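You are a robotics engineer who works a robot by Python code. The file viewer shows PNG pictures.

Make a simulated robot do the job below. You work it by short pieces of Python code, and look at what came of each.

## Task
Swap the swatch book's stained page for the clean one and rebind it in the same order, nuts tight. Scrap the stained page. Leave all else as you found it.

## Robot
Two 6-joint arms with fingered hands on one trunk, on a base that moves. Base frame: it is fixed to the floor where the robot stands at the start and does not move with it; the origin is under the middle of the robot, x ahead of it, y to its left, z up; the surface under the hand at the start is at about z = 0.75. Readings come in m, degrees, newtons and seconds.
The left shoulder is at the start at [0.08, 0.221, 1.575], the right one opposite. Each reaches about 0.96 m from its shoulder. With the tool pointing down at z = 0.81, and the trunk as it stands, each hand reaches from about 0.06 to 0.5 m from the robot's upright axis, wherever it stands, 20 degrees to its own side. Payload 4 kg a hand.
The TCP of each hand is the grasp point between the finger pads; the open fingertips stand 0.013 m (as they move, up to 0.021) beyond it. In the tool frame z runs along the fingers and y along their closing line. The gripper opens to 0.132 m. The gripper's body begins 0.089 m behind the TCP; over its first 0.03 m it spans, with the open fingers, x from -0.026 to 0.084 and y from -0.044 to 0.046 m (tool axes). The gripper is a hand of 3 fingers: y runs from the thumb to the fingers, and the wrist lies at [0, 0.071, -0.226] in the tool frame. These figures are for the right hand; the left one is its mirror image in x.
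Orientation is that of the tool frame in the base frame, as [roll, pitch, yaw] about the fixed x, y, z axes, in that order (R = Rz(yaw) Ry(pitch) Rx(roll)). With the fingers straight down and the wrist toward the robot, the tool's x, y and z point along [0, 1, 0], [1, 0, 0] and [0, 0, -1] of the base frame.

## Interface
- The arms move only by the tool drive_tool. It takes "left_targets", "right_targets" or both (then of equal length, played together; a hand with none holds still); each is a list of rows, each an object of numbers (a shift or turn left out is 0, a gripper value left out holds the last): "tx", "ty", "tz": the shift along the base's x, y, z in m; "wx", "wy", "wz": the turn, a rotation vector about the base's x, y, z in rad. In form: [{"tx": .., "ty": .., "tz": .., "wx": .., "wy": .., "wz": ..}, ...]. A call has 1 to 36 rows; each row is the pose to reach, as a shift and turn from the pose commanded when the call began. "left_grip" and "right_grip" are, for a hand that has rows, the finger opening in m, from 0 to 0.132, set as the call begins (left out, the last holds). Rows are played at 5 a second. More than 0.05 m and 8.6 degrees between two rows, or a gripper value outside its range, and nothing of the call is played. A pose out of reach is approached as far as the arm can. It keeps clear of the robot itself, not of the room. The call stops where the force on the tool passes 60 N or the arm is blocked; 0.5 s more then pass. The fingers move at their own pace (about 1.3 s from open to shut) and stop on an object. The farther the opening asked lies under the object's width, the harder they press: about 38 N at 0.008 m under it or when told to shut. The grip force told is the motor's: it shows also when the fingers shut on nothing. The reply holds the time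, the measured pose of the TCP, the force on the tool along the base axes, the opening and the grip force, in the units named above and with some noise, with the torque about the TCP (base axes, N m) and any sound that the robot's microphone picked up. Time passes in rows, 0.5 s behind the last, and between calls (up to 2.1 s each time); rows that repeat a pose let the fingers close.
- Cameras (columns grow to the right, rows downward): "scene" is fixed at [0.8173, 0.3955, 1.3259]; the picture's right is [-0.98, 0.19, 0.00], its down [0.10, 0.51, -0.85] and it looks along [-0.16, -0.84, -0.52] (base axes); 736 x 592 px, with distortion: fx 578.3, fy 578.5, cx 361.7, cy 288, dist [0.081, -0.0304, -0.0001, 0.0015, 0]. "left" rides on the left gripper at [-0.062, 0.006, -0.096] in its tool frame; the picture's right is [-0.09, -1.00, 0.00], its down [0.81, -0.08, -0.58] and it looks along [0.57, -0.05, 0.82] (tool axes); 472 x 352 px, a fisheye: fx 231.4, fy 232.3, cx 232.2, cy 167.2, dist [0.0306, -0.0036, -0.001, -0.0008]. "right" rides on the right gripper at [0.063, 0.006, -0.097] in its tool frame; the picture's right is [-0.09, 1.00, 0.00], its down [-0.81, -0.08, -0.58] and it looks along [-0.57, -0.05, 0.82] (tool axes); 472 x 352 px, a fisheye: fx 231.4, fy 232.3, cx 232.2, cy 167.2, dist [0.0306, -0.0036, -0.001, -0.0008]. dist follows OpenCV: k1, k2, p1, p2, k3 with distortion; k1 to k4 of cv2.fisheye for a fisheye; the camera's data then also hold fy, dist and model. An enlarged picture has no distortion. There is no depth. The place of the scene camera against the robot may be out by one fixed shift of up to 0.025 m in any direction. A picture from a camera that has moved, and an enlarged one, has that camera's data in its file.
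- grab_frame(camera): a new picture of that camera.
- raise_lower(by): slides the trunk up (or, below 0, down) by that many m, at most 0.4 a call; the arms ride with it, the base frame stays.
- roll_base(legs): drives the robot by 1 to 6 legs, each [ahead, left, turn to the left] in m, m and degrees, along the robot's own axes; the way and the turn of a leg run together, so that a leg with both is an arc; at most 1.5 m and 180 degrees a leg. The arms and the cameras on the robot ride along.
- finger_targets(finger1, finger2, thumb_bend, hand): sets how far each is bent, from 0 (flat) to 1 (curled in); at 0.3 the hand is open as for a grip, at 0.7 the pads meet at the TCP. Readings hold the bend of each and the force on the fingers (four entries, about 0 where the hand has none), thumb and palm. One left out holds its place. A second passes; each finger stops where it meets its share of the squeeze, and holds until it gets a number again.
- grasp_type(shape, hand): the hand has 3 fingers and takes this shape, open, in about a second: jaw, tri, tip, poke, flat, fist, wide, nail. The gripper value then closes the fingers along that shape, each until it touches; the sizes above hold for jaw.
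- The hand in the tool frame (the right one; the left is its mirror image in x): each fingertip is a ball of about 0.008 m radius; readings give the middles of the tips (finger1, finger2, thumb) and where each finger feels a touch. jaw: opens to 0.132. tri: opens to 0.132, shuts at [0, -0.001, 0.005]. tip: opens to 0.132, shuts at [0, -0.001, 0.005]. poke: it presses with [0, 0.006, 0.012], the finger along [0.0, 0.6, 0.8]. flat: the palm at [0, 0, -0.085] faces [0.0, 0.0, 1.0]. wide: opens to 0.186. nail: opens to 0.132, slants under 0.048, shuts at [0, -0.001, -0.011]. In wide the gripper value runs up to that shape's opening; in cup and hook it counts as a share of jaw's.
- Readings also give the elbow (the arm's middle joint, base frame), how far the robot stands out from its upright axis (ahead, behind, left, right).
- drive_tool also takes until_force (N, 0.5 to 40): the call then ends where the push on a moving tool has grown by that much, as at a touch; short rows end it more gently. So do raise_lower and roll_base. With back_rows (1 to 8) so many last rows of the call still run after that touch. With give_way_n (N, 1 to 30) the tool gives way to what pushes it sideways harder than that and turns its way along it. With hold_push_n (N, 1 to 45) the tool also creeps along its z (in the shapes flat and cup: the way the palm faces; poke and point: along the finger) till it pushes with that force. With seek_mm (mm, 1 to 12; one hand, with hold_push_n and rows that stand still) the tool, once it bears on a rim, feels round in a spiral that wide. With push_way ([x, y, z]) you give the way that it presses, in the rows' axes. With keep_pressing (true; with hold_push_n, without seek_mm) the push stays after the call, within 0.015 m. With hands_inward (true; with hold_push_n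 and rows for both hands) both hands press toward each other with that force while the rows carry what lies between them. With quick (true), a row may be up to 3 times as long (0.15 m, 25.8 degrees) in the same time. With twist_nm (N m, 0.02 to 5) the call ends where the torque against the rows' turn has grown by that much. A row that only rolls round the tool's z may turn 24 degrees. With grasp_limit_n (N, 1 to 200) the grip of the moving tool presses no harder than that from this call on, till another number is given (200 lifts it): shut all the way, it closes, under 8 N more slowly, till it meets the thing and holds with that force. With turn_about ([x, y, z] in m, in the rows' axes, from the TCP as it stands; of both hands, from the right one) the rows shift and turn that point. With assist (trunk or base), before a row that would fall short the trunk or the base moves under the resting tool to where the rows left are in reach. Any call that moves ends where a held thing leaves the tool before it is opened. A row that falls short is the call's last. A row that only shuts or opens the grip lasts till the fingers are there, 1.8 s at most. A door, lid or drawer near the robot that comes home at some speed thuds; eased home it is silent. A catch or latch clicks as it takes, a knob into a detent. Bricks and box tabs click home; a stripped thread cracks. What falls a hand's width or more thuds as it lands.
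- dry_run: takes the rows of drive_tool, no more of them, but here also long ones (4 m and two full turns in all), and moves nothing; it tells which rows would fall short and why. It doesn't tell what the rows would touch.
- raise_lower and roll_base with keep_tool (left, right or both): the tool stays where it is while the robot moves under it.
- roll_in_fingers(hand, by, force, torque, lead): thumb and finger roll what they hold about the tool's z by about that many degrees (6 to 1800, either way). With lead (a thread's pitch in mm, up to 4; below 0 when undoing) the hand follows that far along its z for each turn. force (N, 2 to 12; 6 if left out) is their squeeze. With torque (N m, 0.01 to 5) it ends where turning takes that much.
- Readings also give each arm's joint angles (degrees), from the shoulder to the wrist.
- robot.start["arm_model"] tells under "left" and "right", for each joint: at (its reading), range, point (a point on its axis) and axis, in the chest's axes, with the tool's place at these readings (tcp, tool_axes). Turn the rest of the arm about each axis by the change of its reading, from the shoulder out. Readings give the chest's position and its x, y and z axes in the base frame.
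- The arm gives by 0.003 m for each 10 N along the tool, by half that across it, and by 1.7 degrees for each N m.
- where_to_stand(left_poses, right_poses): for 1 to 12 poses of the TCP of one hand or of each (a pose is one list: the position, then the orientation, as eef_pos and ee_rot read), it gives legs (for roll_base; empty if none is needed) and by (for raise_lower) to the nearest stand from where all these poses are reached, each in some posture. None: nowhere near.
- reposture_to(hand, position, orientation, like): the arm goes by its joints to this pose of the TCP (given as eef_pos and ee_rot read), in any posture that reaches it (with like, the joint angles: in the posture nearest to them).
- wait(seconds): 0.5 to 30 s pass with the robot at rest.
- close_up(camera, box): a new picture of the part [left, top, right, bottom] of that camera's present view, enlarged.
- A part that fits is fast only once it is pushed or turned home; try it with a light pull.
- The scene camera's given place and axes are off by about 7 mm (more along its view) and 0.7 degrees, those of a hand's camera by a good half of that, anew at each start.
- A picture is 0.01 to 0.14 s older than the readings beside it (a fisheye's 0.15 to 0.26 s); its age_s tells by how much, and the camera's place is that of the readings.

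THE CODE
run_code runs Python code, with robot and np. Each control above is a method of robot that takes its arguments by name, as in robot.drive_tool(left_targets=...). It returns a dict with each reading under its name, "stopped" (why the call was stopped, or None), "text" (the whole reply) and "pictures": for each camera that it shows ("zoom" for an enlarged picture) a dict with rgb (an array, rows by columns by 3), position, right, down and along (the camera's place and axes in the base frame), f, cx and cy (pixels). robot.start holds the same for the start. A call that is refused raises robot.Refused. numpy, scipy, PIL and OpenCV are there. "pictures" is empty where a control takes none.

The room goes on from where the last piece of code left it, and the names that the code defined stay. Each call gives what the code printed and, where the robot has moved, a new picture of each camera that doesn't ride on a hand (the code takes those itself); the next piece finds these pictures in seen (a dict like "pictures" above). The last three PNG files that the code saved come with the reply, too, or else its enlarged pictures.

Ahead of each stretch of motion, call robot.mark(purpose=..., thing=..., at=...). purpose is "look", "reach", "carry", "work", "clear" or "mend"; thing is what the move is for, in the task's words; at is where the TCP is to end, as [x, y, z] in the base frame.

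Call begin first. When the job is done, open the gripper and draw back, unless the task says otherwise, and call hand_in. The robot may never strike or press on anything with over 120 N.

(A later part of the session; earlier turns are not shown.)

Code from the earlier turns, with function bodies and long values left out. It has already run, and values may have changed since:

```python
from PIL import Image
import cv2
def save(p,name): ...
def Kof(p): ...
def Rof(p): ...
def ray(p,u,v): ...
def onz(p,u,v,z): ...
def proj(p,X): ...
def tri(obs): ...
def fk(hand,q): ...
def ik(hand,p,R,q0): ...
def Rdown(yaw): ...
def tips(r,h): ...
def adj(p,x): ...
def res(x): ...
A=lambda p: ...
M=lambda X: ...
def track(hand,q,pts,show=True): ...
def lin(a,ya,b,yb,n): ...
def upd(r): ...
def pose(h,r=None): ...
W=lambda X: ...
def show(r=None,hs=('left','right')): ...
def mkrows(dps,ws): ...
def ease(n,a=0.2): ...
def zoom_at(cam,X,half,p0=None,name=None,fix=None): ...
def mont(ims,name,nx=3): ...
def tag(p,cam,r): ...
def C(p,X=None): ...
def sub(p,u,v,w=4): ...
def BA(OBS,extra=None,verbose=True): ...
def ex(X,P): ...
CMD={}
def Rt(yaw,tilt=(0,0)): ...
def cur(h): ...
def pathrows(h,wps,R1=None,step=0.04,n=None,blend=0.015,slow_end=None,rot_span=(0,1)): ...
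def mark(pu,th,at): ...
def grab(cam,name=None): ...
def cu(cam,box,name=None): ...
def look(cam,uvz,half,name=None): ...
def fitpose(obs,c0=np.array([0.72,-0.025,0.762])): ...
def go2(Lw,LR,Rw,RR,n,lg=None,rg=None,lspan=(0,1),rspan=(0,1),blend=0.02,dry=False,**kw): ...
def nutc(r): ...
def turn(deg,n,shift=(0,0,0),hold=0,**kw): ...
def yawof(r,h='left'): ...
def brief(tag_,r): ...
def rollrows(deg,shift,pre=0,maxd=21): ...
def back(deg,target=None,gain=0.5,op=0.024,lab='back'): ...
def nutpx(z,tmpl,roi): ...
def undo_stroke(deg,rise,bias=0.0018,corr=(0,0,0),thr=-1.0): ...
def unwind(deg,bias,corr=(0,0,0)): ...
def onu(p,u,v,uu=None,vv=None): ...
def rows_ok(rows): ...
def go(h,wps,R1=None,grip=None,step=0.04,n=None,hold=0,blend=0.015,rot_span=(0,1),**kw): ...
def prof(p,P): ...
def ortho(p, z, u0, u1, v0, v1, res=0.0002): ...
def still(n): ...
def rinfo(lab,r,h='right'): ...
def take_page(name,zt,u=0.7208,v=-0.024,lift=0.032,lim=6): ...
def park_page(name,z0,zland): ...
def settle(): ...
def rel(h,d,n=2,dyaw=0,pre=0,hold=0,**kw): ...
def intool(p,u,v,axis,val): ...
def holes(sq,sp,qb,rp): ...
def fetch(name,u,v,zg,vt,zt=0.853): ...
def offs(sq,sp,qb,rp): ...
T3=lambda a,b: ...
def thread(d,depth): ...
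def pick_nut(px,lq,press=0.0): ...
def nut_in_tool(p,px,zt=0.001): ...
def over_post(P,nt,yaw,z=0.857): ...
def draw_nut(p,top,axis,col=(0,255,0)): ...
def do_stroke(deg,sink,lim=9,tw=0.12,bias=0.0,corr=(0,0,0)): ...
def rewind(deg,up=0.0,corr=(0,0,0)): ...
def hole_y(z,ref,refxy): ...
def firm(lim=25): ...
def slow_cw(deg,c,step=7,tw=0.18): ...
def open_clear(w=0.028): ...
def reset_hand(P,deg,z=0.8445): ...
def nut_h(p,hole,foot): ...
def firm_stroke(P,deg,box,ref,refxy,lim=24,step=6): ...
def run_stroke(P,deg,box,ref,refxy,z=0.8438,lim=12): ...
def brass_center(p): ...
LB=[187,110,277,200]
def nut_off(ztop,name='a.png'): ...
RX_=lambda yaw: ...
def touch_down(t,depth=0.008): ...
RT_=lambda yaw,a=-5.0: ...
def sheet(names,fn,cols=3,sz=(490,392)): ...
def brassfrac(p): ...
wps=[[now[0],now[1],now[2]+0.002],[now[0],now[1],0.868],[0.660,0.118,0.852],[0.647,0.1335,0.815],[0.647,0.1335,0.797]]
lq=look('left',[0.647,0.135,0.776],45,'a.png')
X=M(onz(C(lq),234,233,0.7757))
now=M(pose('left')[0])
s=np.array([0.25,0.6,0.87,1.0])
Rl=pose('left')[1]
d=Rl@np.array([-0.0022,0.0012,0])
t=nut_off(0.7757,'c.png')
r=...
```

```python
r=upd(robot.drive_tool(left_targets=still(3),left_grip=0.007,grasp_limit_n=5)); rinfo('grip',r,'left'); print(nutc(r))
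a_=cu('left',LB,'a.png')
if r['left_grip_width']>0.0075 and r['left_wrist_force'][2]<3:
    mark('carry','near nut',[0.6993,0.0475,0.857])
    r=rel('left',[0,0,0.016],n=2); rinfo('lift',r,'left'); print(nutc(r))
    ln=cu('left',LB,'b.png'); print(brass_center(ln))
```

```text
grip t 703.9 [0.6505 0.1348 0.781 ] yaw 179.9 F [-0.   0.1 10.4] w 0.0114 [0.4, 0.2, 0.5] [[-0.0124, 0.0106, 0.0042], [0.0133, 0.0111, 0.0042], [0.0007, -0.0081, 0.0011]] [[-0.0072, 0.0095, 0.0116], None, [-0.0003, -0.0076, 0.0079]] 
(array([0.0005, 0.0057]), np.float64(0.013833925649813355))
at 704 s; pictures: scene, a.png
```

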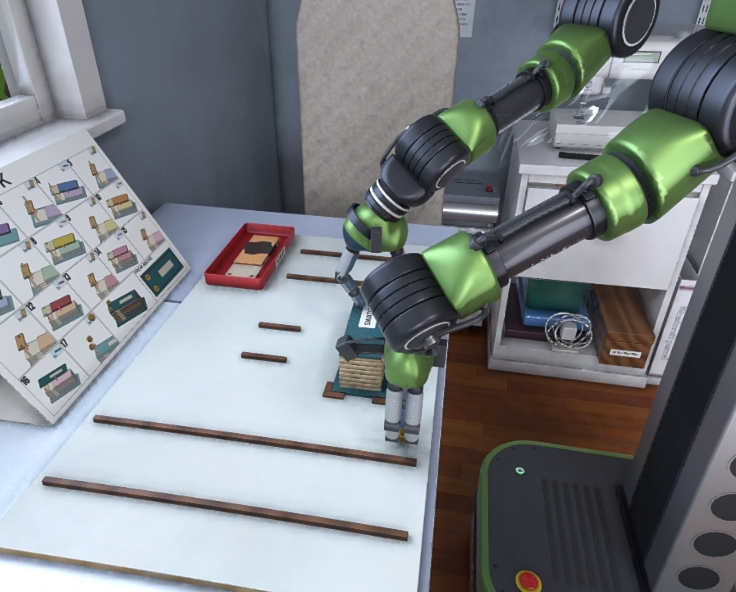

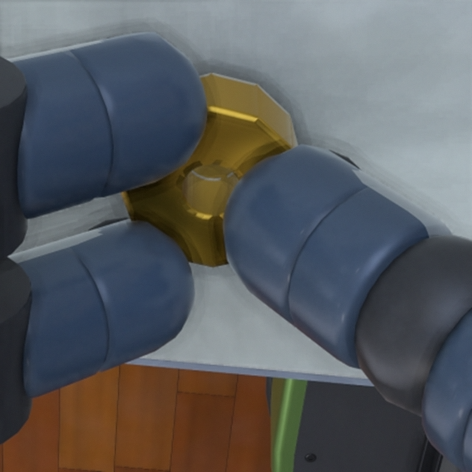

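```python
for k in range(3):
    r=settle(); rinfo('s%d'%k,r,'left'); print('   mean',M(r['left_mean force']).round(1),'T',r['left_ft_torque'],'motor',r['left_finger_force'],'R',r['right_wrist_force'],r['right_finger forces'])
cu('left',LB,'a.png'); look('scene',[0.648,0.135,0.775],22,'b.png'); look('right',[0.648,0.135,0.775],18,'c.png');
```

```text
s0 t 706.9 [0.6507 0.135  0.781 ] yaw 180.0 F [ 0.6 -0.5 14.7] w 0.011 [0.0, 0.0, 0.0] [[-0.0126, 0.0121, 0.0038], [0.0117, 0.0093, 0.0037], [0.0002, -0.0091, 0.0015]] None 
   mean [ 0.2 -0.5 15. ] T [-0.04, -0.03, -0.01] motor 4.7 R [-0.3, -0.9, 4.7] [0.0, 0.1, 0.0, 0.1, 0.0, 0.1]
s1 t 707.5 [0.6507 0.135  0.781 ] yaw 180.0 F [ 0.3 -0.5  4.8] w 0.011 [0.0, 0.0, 0.1] [[-0.0126, 0.0121, 0.0038], [0.0117, 0.0093, 0.0037], [0.0002, -0.0091, 0.0015]] None 
   mean [-0.2 -0.5 14.4] T [0.1, 0.05, 0.0] motor 5.1 R [0.0, -0.6, 4.1] [0.0, 0.0, 0.0, 0.0, 0.0, 0.0]
s2 t 708.1 [0.6507 0.135  0.781 ] yaw 180.0 F [ 0.9  0.  14.2] w 0.011 [0.1, 0.0, 0.0] [[-0.0126, 0.0121, 0.0038], [0.0117, 0.0093, 0.0037], [0.0002, -0.0091, 0.0015]] None 
   mean [-0.1 -0.2 14.9] T [-0.02, -0.01, -0.03] motor 5.1 R [-1.2, -0.6, 5.1] [0.1, 0.0, 0.0, 0.0, 0.0, 0.1]
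at 710 s; pictures: scene, a.png, b.png, c.png
```

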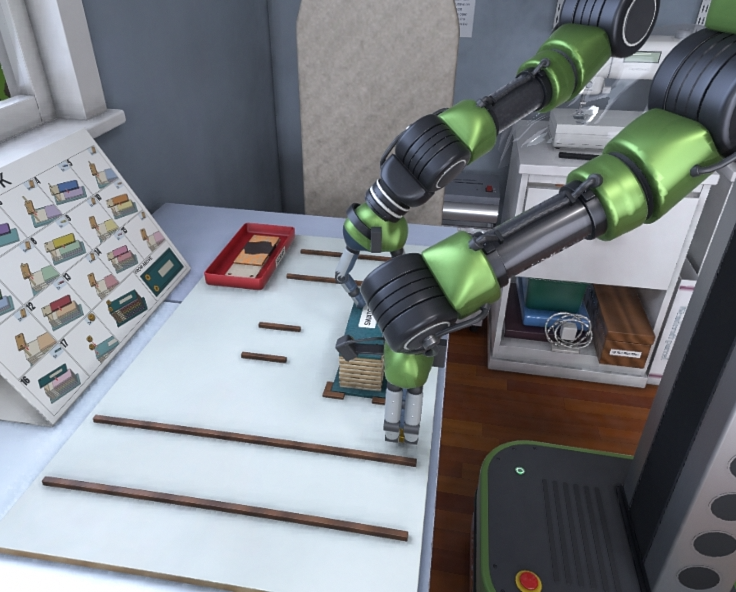

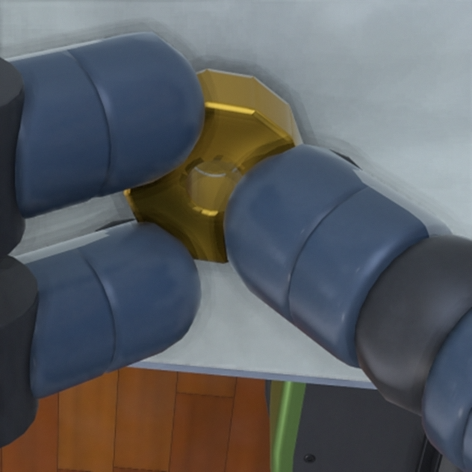

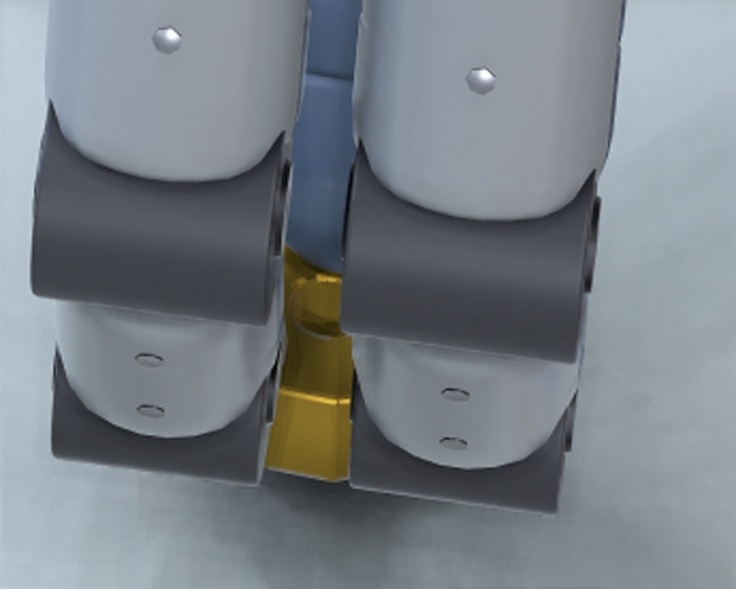

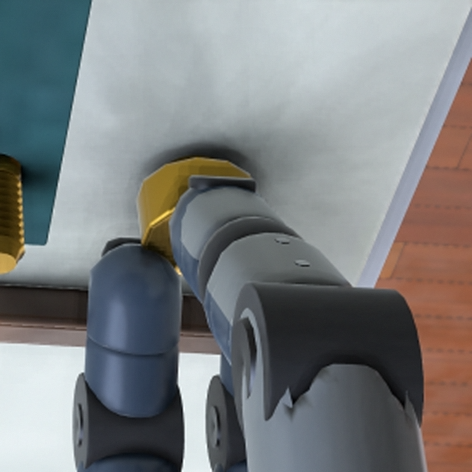

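```python
mark('mend','near nut (tips rode over it)',[0.650,0.135,0.782])
r=upd(robot.drive_tool(left_targets=mkrows([[0,0,0.0015],[0,0,0.003]],[[0,0,0]]*2),right_targets=mkrows([[0,0,0.003],[0,0,0.006]],[[0,0,0]]*2))); CMD.clear()
for k in range(3):
    if k: r=settle()
    rinfo('s%d'%k,r,'left'); print('   mean',r.get('left_mean force'),'T',r['left_ft_torque'],'motor',r['left_finger_force'],'R',r['right_wrist_force'],r['right_finger forces'])
cu('left',LB,'a.png'); cu('scene',[315,320,415,410],'b.png');
```

```text
s0 t 710.5 [0.6512 0.1344 0.7816] yaw 180.0 F [0.8 0.9 2.3] w 0.0098 [0.2, 0.0, 1.3] [[-0.0121, 0.0113, 0.004], [0.0125, 0.0094, 0.0037], [0.0, -0.0082, 0.0017]] [None, None, [-0.0009, -0.008, 0.0088]] 
   mean None T [0.01, 0.05, 0.0] motor 4.7 R [-0.4, 0.0, 0.6] [0.0, 0.0, 0.0, 0.0, 0.0, 0.1]
s1 t 711.1 [0.6498 0.133  0.781 ] yaw 180.0 F [-0.4 -1.2  5.5] w 0.011 [0.1, 0.0, 0.1] [[-0.0121, 0.0122, 0.0044], [0.0126, 0.0112, 0.0043], [0.0003, -0.0094, 0.0025]] None 
   mean [-0.11, -0.59, 3.8] T [-0.02, 0.04, -0.02] motor 3.0 R [1.0, 0.3, -0.1] [0.0, 0.0, 0.0, 0.1, 0.0, 0.0]
s2 t 711.7 [0.6495 0.1339 0.78  ] yaw 180.0 F [ 0.2 -1.   0.4] w 0.0104 [0.1, 0.0, 0.0] [[-0.0121, 0.0122, 0.0044], [0.0124, 0.0111, 0.0045], [-0.0004, -0.0108, 0.0027]] None 
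   mean [-0.49, -0.26, 2.04] T [0.01, 0.02, -0.01] motor 3.5 R [-0.4, -0.2, -0.1] [0.1, 0.1, 0.0, 0.0, 0.0, 0.0]
at 712 s; pictures: scene, a.png, b.png
```

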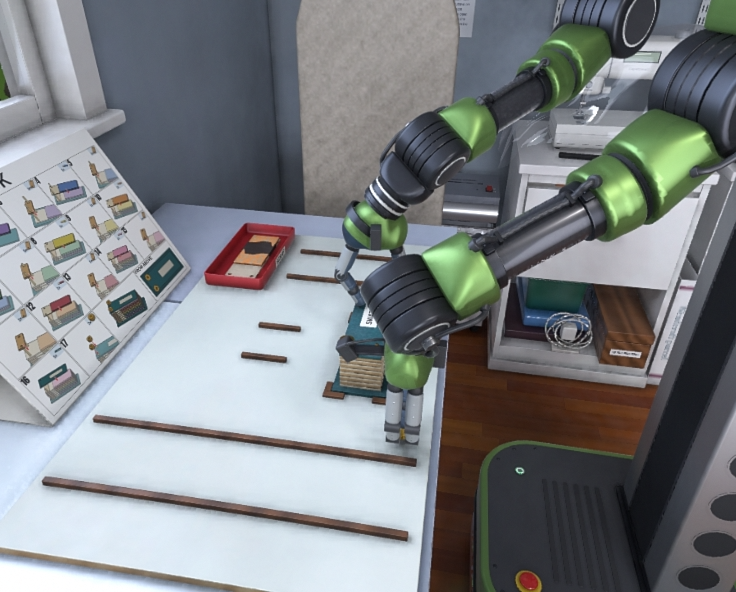

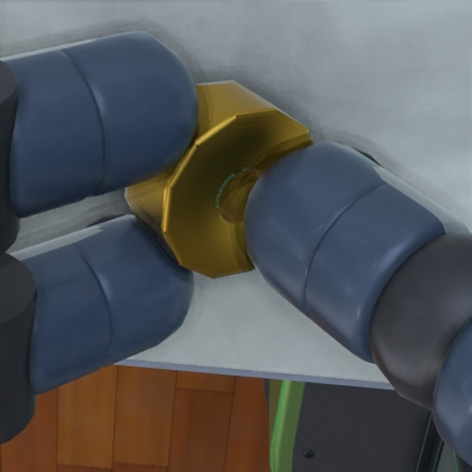

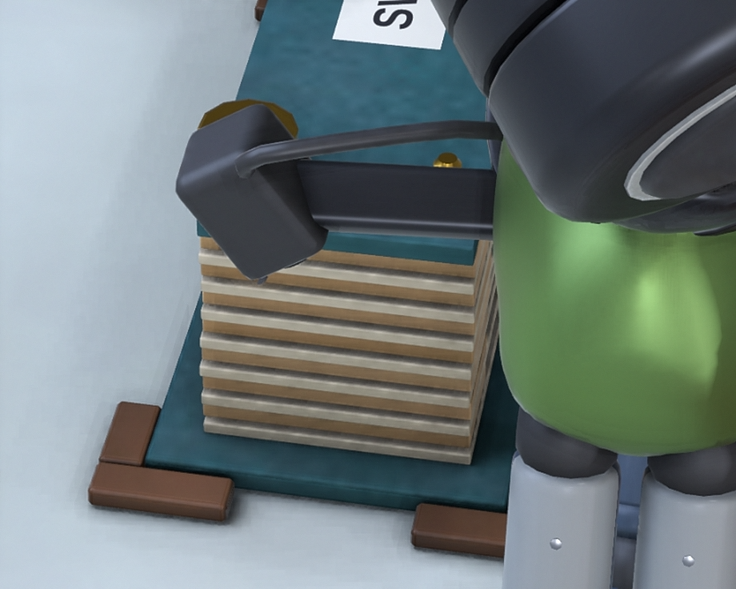

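```python
mark('mend','near nut (let it settle upright)',[0.650,0.135,0.785])
r=upd(robot.drive_tool(left_targets=mkrows([[0,0,0],[0,0,0.002],[0,0,0.004]],[[0,0,0]]*3),left_grip=0.030,grasp_limit_n=200)); rinfo('open',r,'left')
ims=[cu('left',LB) for k in range(3)]; mont(ims,'a.png',3)
ims=[cu('scene',[325,345,405,409]) for k in range(4)]; mont(ims,'b.png',2)
```

```text
open t 714.1 [0.6494 0.1336 0.7832] yaw 180.0 F [ 0.3  0.3 -0.1] w 0.0293 [0.0, 0.0, 0.0] [[-0.0125, 0.0229, 0.0054], [0.0123, 0.0232, 0.0045], [-0.0005, -0.024, 0.0039]] None
at 715 s; pictures: scene, a.png, b.png
```

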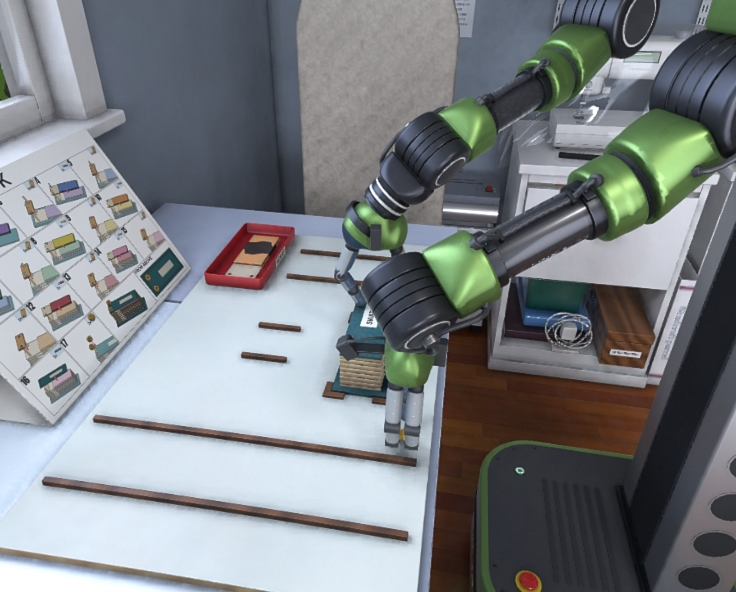

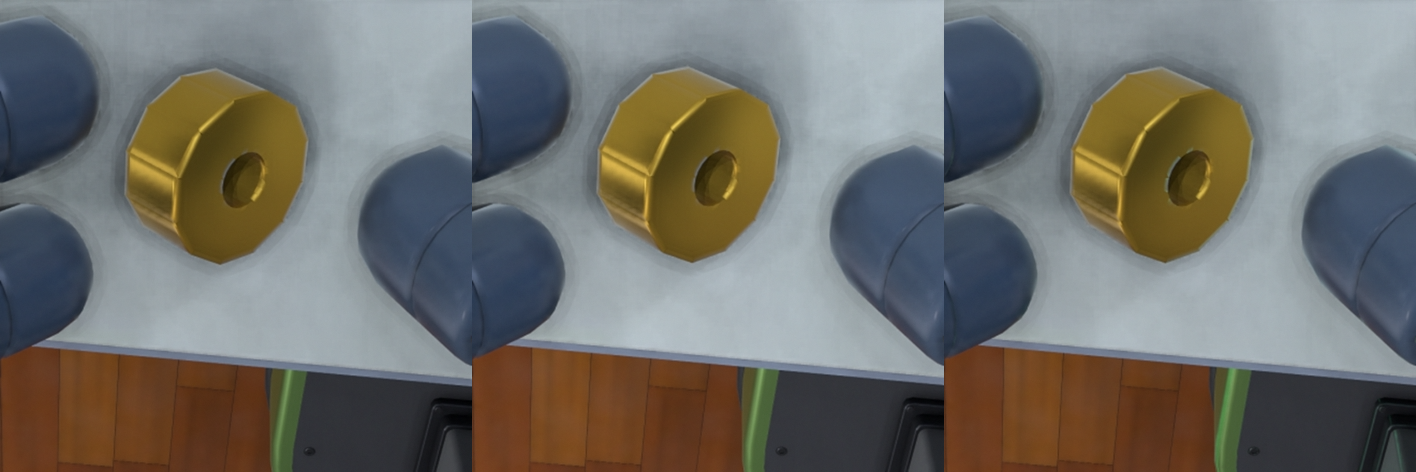

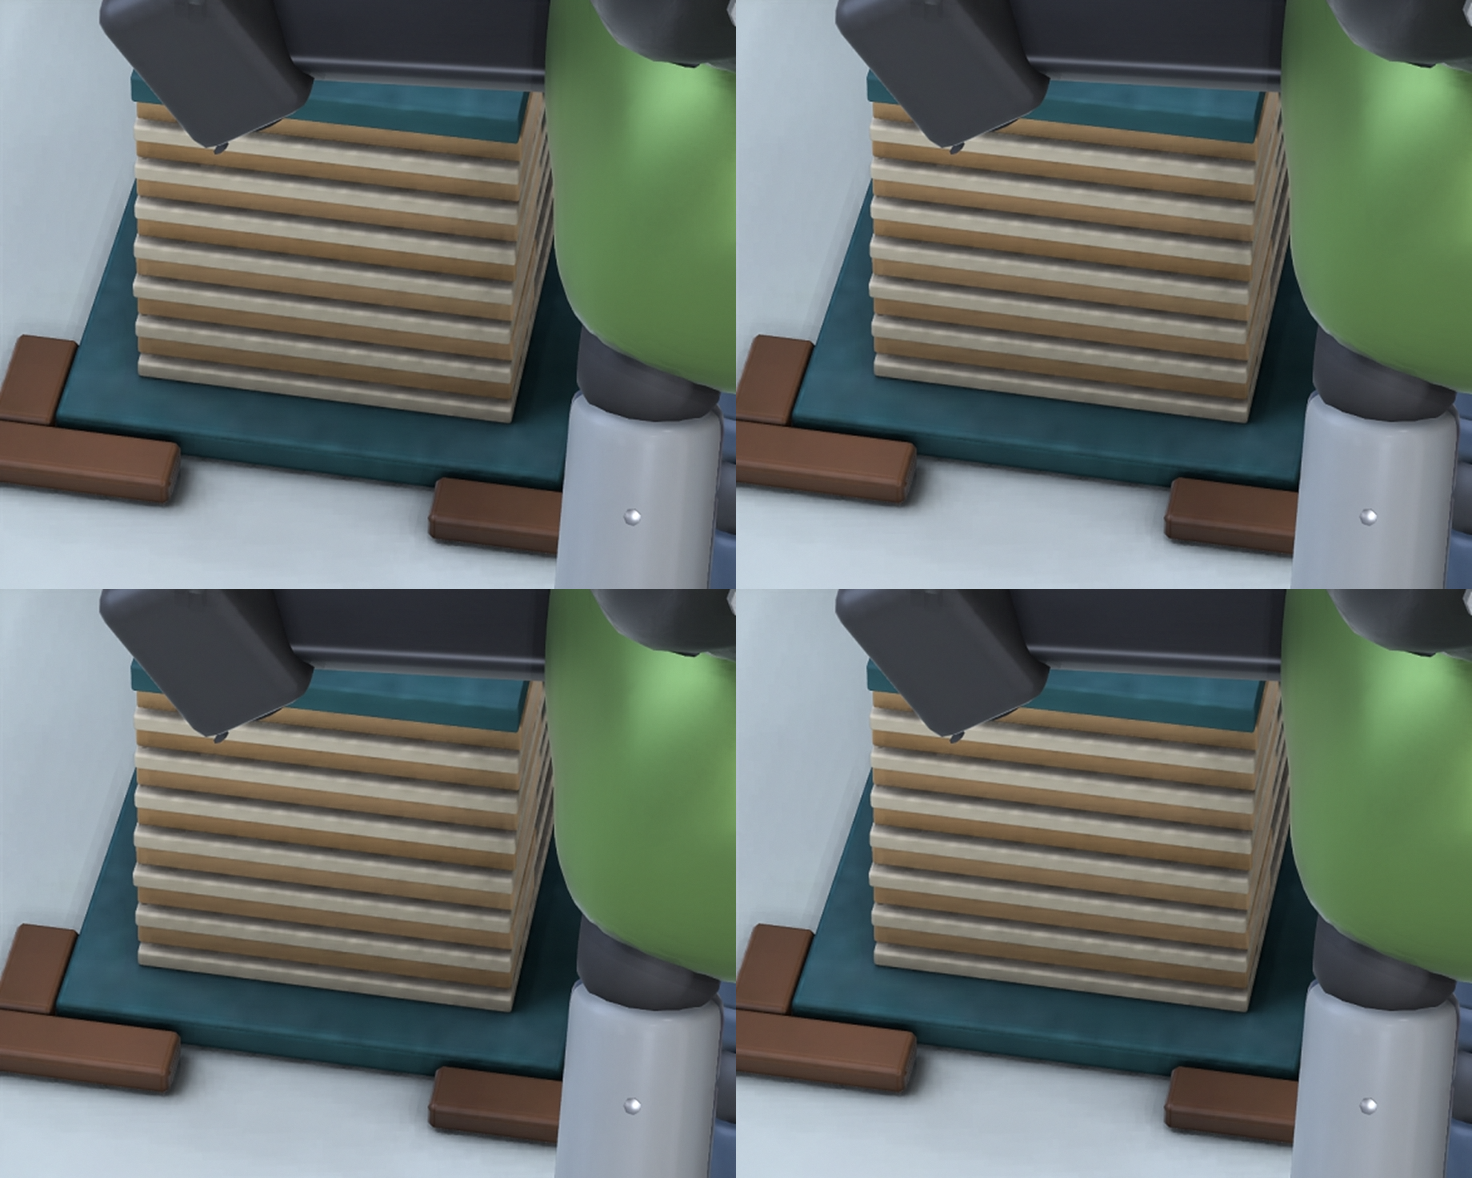

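```python
B=[325,345,405,409]
fr=[]; fl=[]
for k in range(4):
    fr.append(cu('scene',B)); fl.append(cu('left',LB)); r=upd(robot.wait(seconds=1.5))
g=lambda p: cv2.GaussianBlur(cv2.cvtColor(p['rgb'],cv2.COLOR_RGB2GRAY).astype(np.float32),(0,0),1.5)
for k in range(1,4):
    print([np.round(cv2.phaseCorrelate(g(fr[0])[y:y+64,120:184].copy(),g(fr[k])[y:y+64,120:184].copy())[0],2) for y in (170,240,310)], np.abs(g(fr[k])-g(fr[0]))[170:420,130:520].mean())
mont(fl,'a.png',2)
Image.fromarray(np.clip(np.abs(g(fr[3])-g(fr[0]))*8,0,255).astype(np.uint8)).save('b.png')
```

```text
[array([-0.16,  0.04]), array([-0.05, -0.06]), array([ 0.03, -0.13])] 0.7152554
[array([-0.25, -0.02]), array([-0.13, -0.15]), array([-0.07, -0.24])] 0.956557
[array([-0.24,  0.23]), array([-0.12,  0.1 ]), array([-0.05, -0.25])] 1.577507
at 721 s; pictures: scene, a.png, b.png
```

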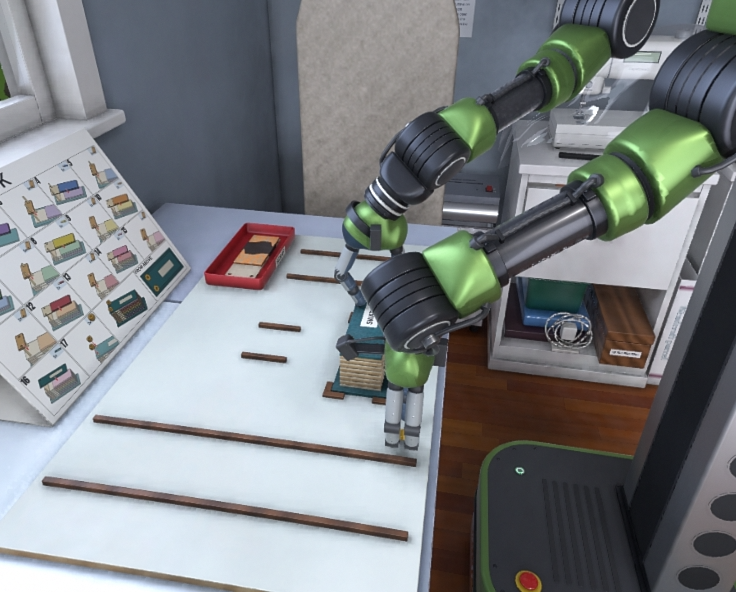

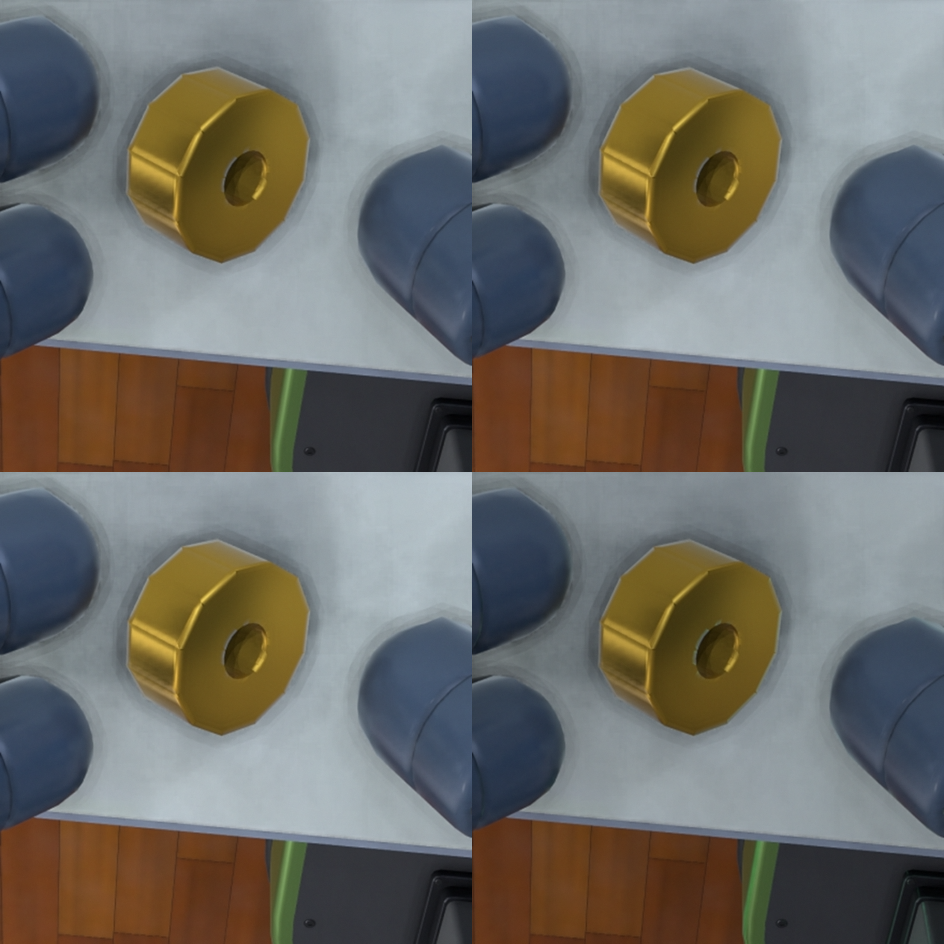

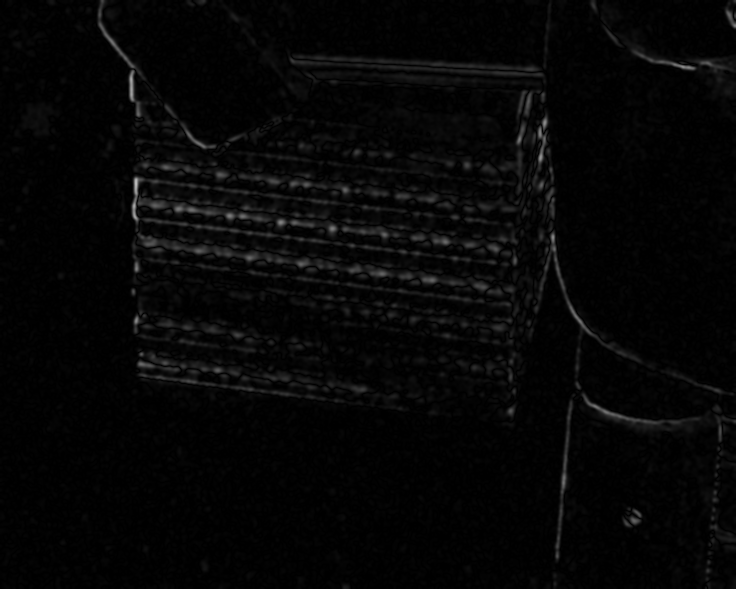

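```python
mark('mend','near nut (set upright)',[0.650,0.134,0.7765])
r=upd(robot.drive_tool(left_targets=mkrows([[0,0,-0.0025*k] for k in (1,2,3,4)],[[0,0,0]]*4),until_force=3.0)); rinfo('touch',r,'left')
for k in range(3):
    r=settle(); rinfo('s%d'%k,r,'left'); print('   mean',r.get('left_mean force'))
ln=cu('left',LB,'a.png'); look('right',[0.649,0.135,0.772],16,'b.png');
```

```text
touch t 723.0 [0.6492 0.1346 0.776 ] yaw 180.0 F [0.1 0.5 0.1] w 0.0296 [0.0, 0.0, 0.6] [[-0.0125, 0.0229, 0.0054], [0.0123, 0.0232, 0.0045], [-0.0005, -0.024, 0.0039]] [None, None, [-0.0001, -0.0247, 0.0147]] stopped in row 4 (left hand): the force on the tool changed by as much as was asked; the commanded pose now lies on the row's line, as far along as the tool got
s0 t 723.5 [0.649  0.1345 0.7761] yaw 180.0 F [ 0.1  0.9 -0.4] w 0.0298 [0.0, 0.0, 0.4] [[-0.0125, 0.0229, 0.0054], [0.0123, 0.0232, 0.0045], [-0.0005, -0.024, 0.0039]] [None, None, [0.0008, -0.0256, 0.0144]] 
   mean [-0.41, -0.05, 0.53]
s1 t 724.1 [0.649  0.1344 0.7761] yaw 180.0 F [-0.3  0.1  1. ] w 0.0302 [0.0, 0.0, 0.3] [[-0.0125, 0.0229, 0.0054], [0.0123, 0.0232, 0.0045], [-0.0005, -0.024, 0.0039]] None 
   mean [0.1, 0.38, 0.28]
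s2 t 724.8 [0.649  0.1345 0.7761] yaw 180.0 F [-0.3  0.8 -0.2] w 0.0302 [0.0, 0.0, 0.2] [[-0.0125, 0.0229, 0.0054], [0.0123, 0.0232, 0.0045], [-0.0005, -0.024, 0.0039]] None 
   mean [0.31, -0.05, 0.47]
at 726 s; pictures: scene, a.png, b.png
```

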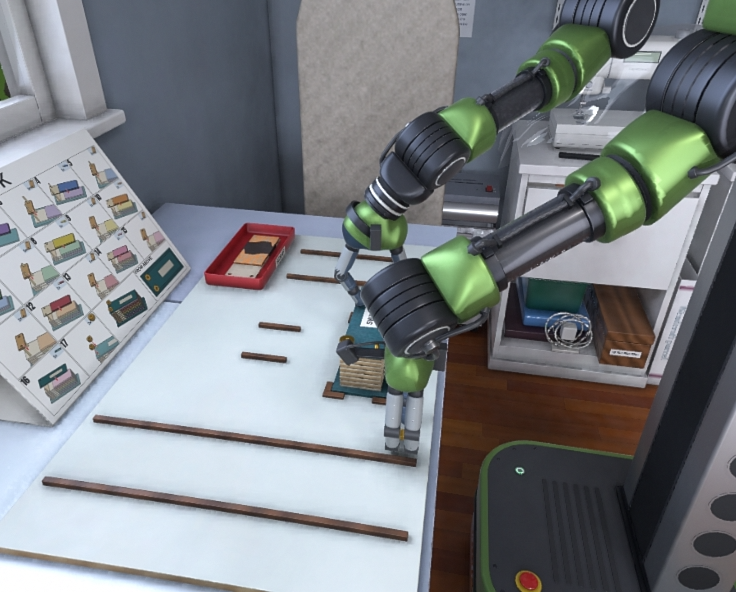

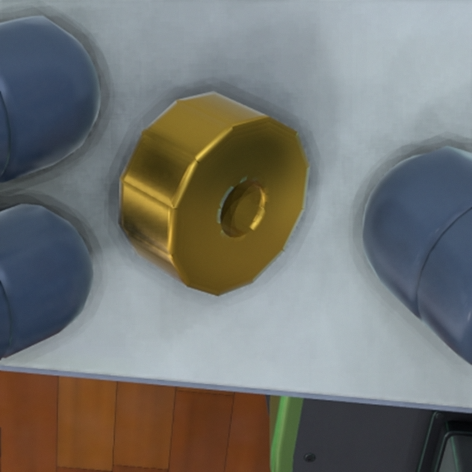

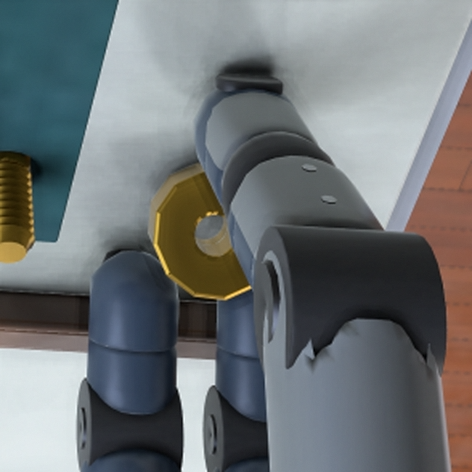

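```python
lo=nut_in_tool(ln,(306,195),0.7761-0.7707); top=nut_in_tool(ln,(243,208),0.7761-0.7767); print(lo*1000,top*1000)
dy=lo[1]+0.0165+0.0028; dx=0.6*top[0]
Rl=pose('left')[1]; d=Rl@np.array([dx,dy,0]); d[2]=0; print(M(d))
up=np.array([0,0,0.0015])
rows=mkrows([up+d*0.15,up+d*0.5,up+d*0.8,up+d],[[0,0,0]]*4)
r=upd(robot.drive_tool(left_targets=rows)); rinfo('nudge',r,'left')
ln=cu('left',LB,'a.png'); look('right',[0.649,0.137,0.772],16,'b.png');
```

```text
[-2.1006 -8.5864  5.4   ] [-3.3039 -1.2649 -0.6   ]
[0.002  0.0107 0.    ]
nudge t 728.9 [0.6512 0.1432 0.7775] yaw 180.0 F [-1.2 -1.4  2. ] w 0.03 [1.0, 1.0, 0.0] [[-0.0119, 0.0208, 0.005], [0.0124, 0.0215, 0.0044], [-0.0005, -0.024, 0.0039]] [[-0.0113, 0.0276, 0.0086], [0.0118, 0.0274, 0.0092], None]
at 730 s; pictures: scene, a.png, b.png
```

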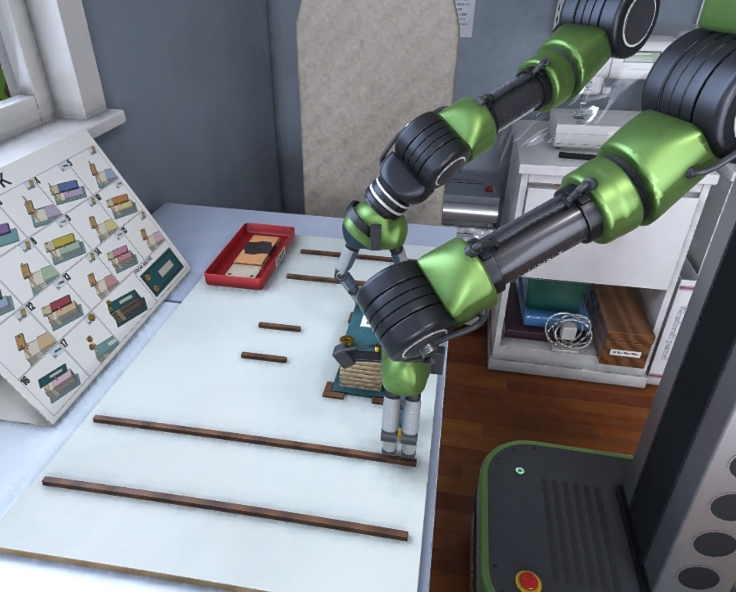

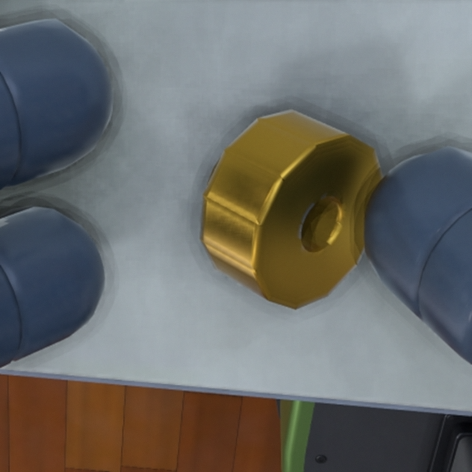

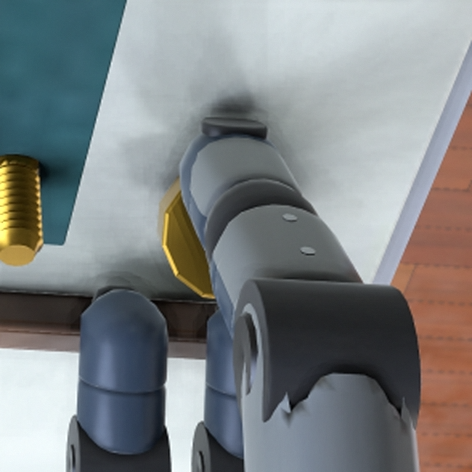

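```python
rows=mkrows([W([0,0,0.0025]),W([0,0,0.0045])],[[0,0,0]]*2)
r=upd(robot.drive_tool(left_targets=rows,left_grip=0.022)); rinfo('nudge',r,'left')
ln=cu('left',LB,'a.png'); look('right',[0.649,0.137,0.772],16,'b.png');
```

```text
nudge t 733.0 [0.6517 0.1444 0.783 ] yaw 180.0 F [-0.3 -0.3  0.1] w 0.0213 [0.1, 0.0, 0.0] [[-0.0126, 0.0201, 0.0058], [0.0116, 0.0208, 0.0052], [0.0001, -0.0216, 0.0056]] None
at 733 s; pictures: scene, a.png, b.png
```

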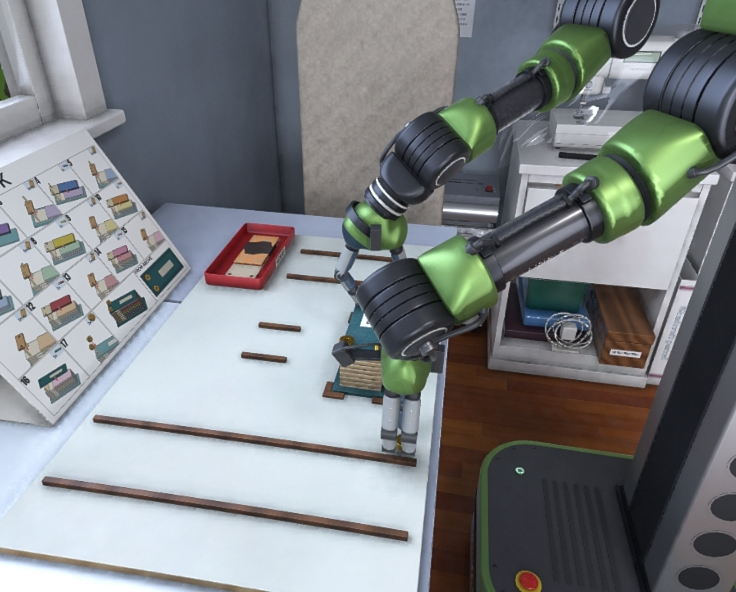

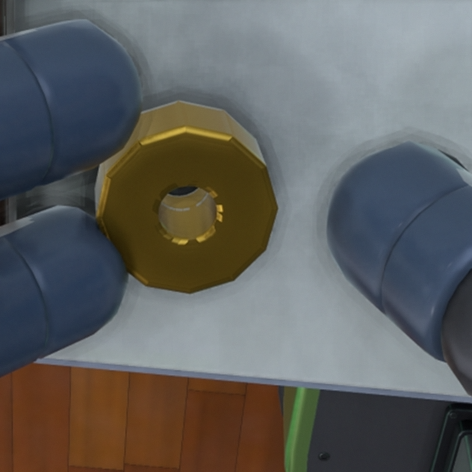

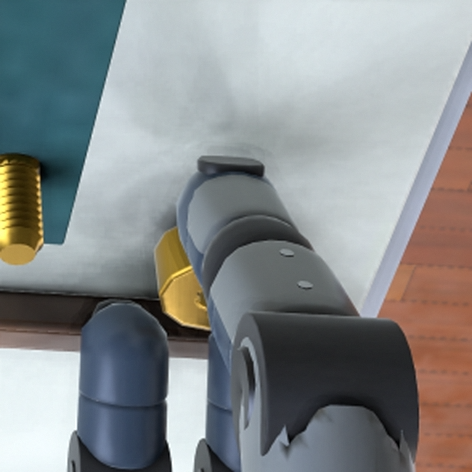

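```python
cx,cy,w=brass_center(ln); print(cx,cy,w)
X=M(onz(C(ln),187,213,0.7757)); print('nut',X)
mark('reach','near nut',[X[0],X[1],0.777])
CMD.clear(); now=M(pose('left')[0])
r=go('left',[[now[0],now[1],0.793],[X[0],X[1],0.793],[X[0],X[1],0.789]],RX_(265),grip=0.0215,n=7,blend=0.004,rot_span=(0.15,1.0))
r=settle(); rinfo('hover',r,'left')
t=nut_off(0.7757,'a.png'); sq_=look('scene',[X[0],X[1],0.775],24,'b.png')
```

```text
187.0 217.596 178
nut [0.6497 0.1495 0.7757]
t 737.7 stopped: None
  left uvz [0.6488 0.1492 0.7885] rpy [178.9  -0.3 -95.1] F [ 1.   0.1 -0.5] T [-0.02 -0.02  0.02] w 0.0209 ff 0.0 [0.0, 0.0, 0.1, 0.0, 0.0, 0.1] q [24.2, -11.4, 0.0, 78.9, 31.2, -36.4, 130.8]
hover t 738.3 [0.6487 0.1493 0.7885] yaw 264.9 F [ 0.8  0.4 -0.4] w 0.0209 [0.0, 0.1, 0.0] [[-0.0121, 0.0193, 0.005], [0.0121, 0.0189, 0.0048], [-0.0002, -0.0193, 0.0045]] None 
nut px 232 169 w 173 tool mm [ 1.  -3.3 12.8]
at 738 s; pictures: scene, a.png, b.png
```

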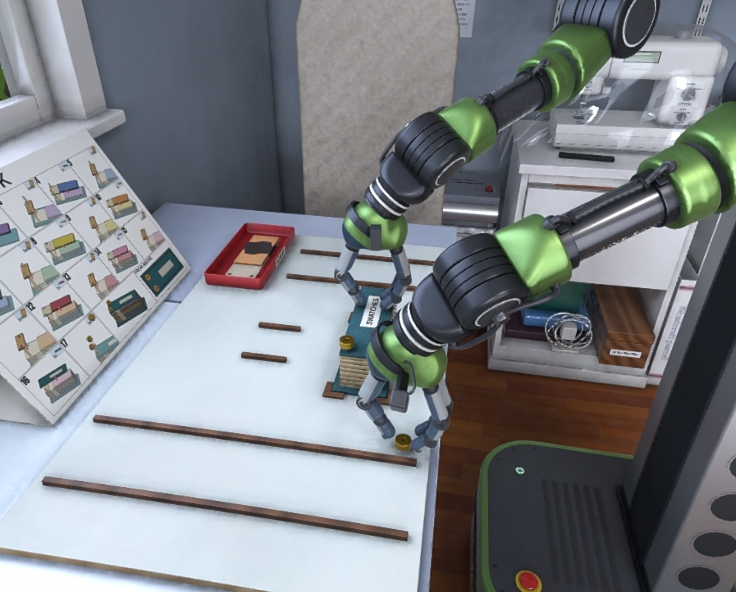

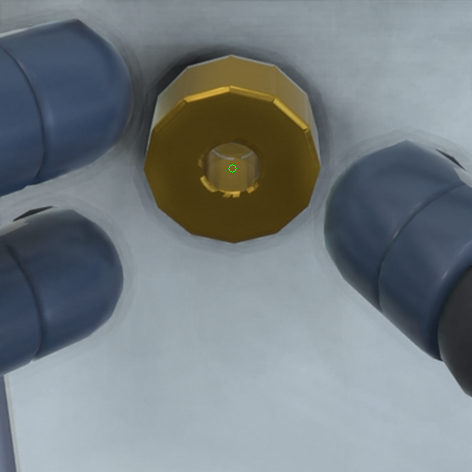

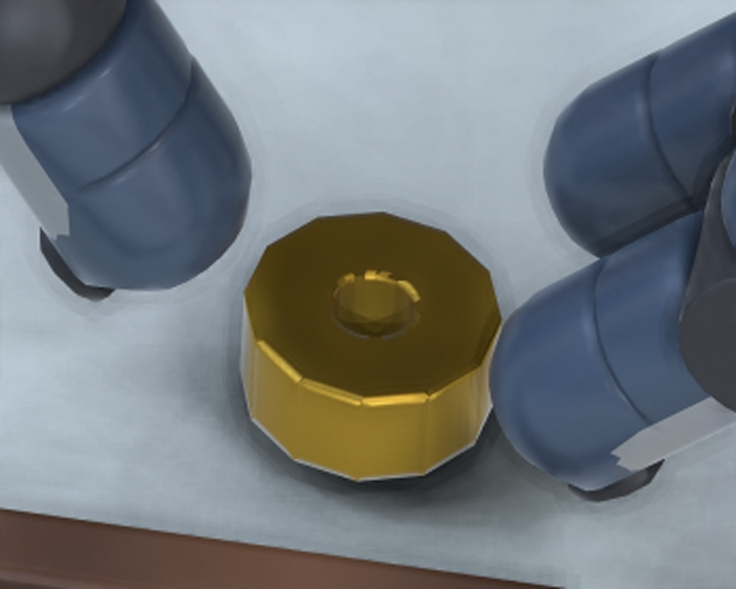

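```python
Rl=pose('left')[1]; d=Rl@np.array([0.0004,-0.0030,0]); d[2]=0; dz=np.array([0,0,-0.0110])
rows=mkrows([d*0.8+dz*0.2,d+dz*0.6,d+dz*0.9,d+dz],[[0,0,0]]*4)
r=upd(robot.drive_tool(left_targets=rows)); CMD.clear(); rinfo('down',r,'left')
t=nut_off(0.7757,'a.png'); sq_=look('scene',[X[0],X[1],0.775],24,'b.png')
```

```text
down t 739.4 [0.6528 0.1485 0.777 ] yaw 264.8 F [0.1 0.8 0.2] w 0.0209 [0.0, 0.1, 0.0] [[-0.0121, 0.0193, 0.005], [0.0121, 0.0189, 0.0048], [-0.0002, -0.0193, 0.0045]] None 
nut px 204 203 w 185 tool mm [-2.3  2.5  1.3]
at 739 s; pictures: scene, a.png, b.png
```

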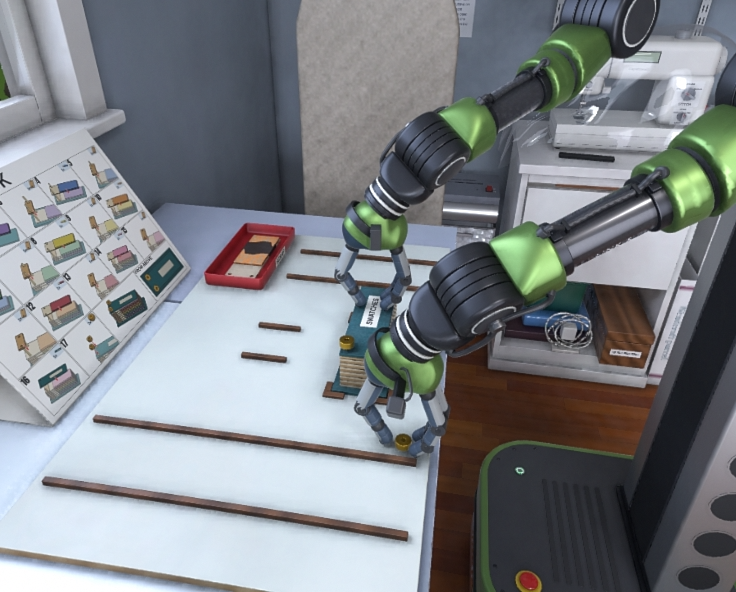

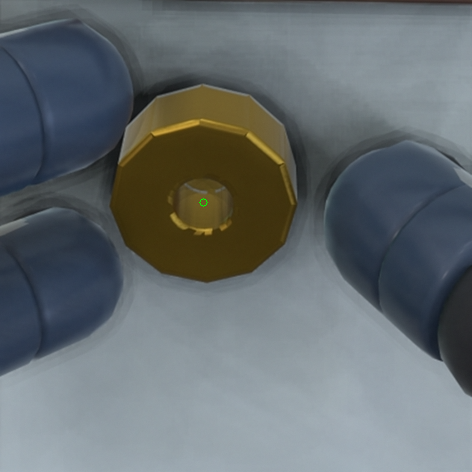

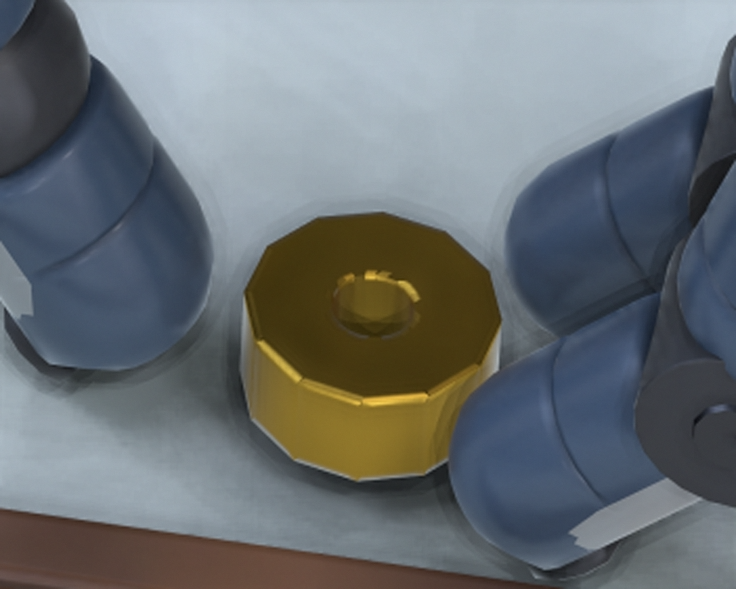

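```python
Rl=pose('left')[1]; d=Rl@np.array([-0.0017,0.0002,0]); d[2]=0.0005
r=upd(robot.drive_tool(left_targets=mkrows([d],[[0,0,0]]))); rinfo('centre',r,'left')
r=upd(robot.drive_tool(left_targets=still(3),left_grip=0.0108,grasp_limit_n=5)); rinfo('grip',r,'left'); print(nutc(r),r['left_mean force'],r['left_finger_force'])
r=settle(); rinfo('grip',r,'left'); print(nutc(r),r['left_mean force'],r['left_finger_force'])
a_=cu('left',LB,'a.png'); sq_=look('scene',[X[0],X[1],0.775],24,'b.png')
```

```text
centre t 739.9 [0.6518 0.1507 0.7781] yaw 264.8 F [ 0.6  0.4 -0.8] w 0.0209 [0.0, 0.1, 0.0] [[-0.0121, 0.0193, 0.005], [0.0121, 0.0189, 0.0048], [-0.0002, -0.0193, 0.0045]] None 
grip t 740.8 [0.6517 0.1518 0.7803] yaw 264.8 F [-0.  -0.8  0.4] w 0.0104 [0.0, 0.0, 0.0] [[-0.0118, 0.0137, 0.0061], [0.0109, 0.0138, 0.0054], [-0.0008, -0.015, 0.0048]] None 
(array([-0.0004,  0.0016]), np.float64(0.016617552187656065)) [-0.29, 0.05, 0.33] 0.1
grip t 741.4 [0.6516 0.1518 0.78  ] yaw 264.8 F [0.2 0.9 0.1] w 0.0099 [0.0, 0.0, 0.0] [[-0.0118, 0.0137, 0.0061], [0.0109, 0.0138, 0.0054], [-0.0008, -0.015, 0.0048]] None 
(array([-0.0004,  0.0016]), np.float64(0.016617552187656065)) [-0.2, -0.01, 0.6] 0.0
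at 742 s; pictures: scene, a.png, b.png
```

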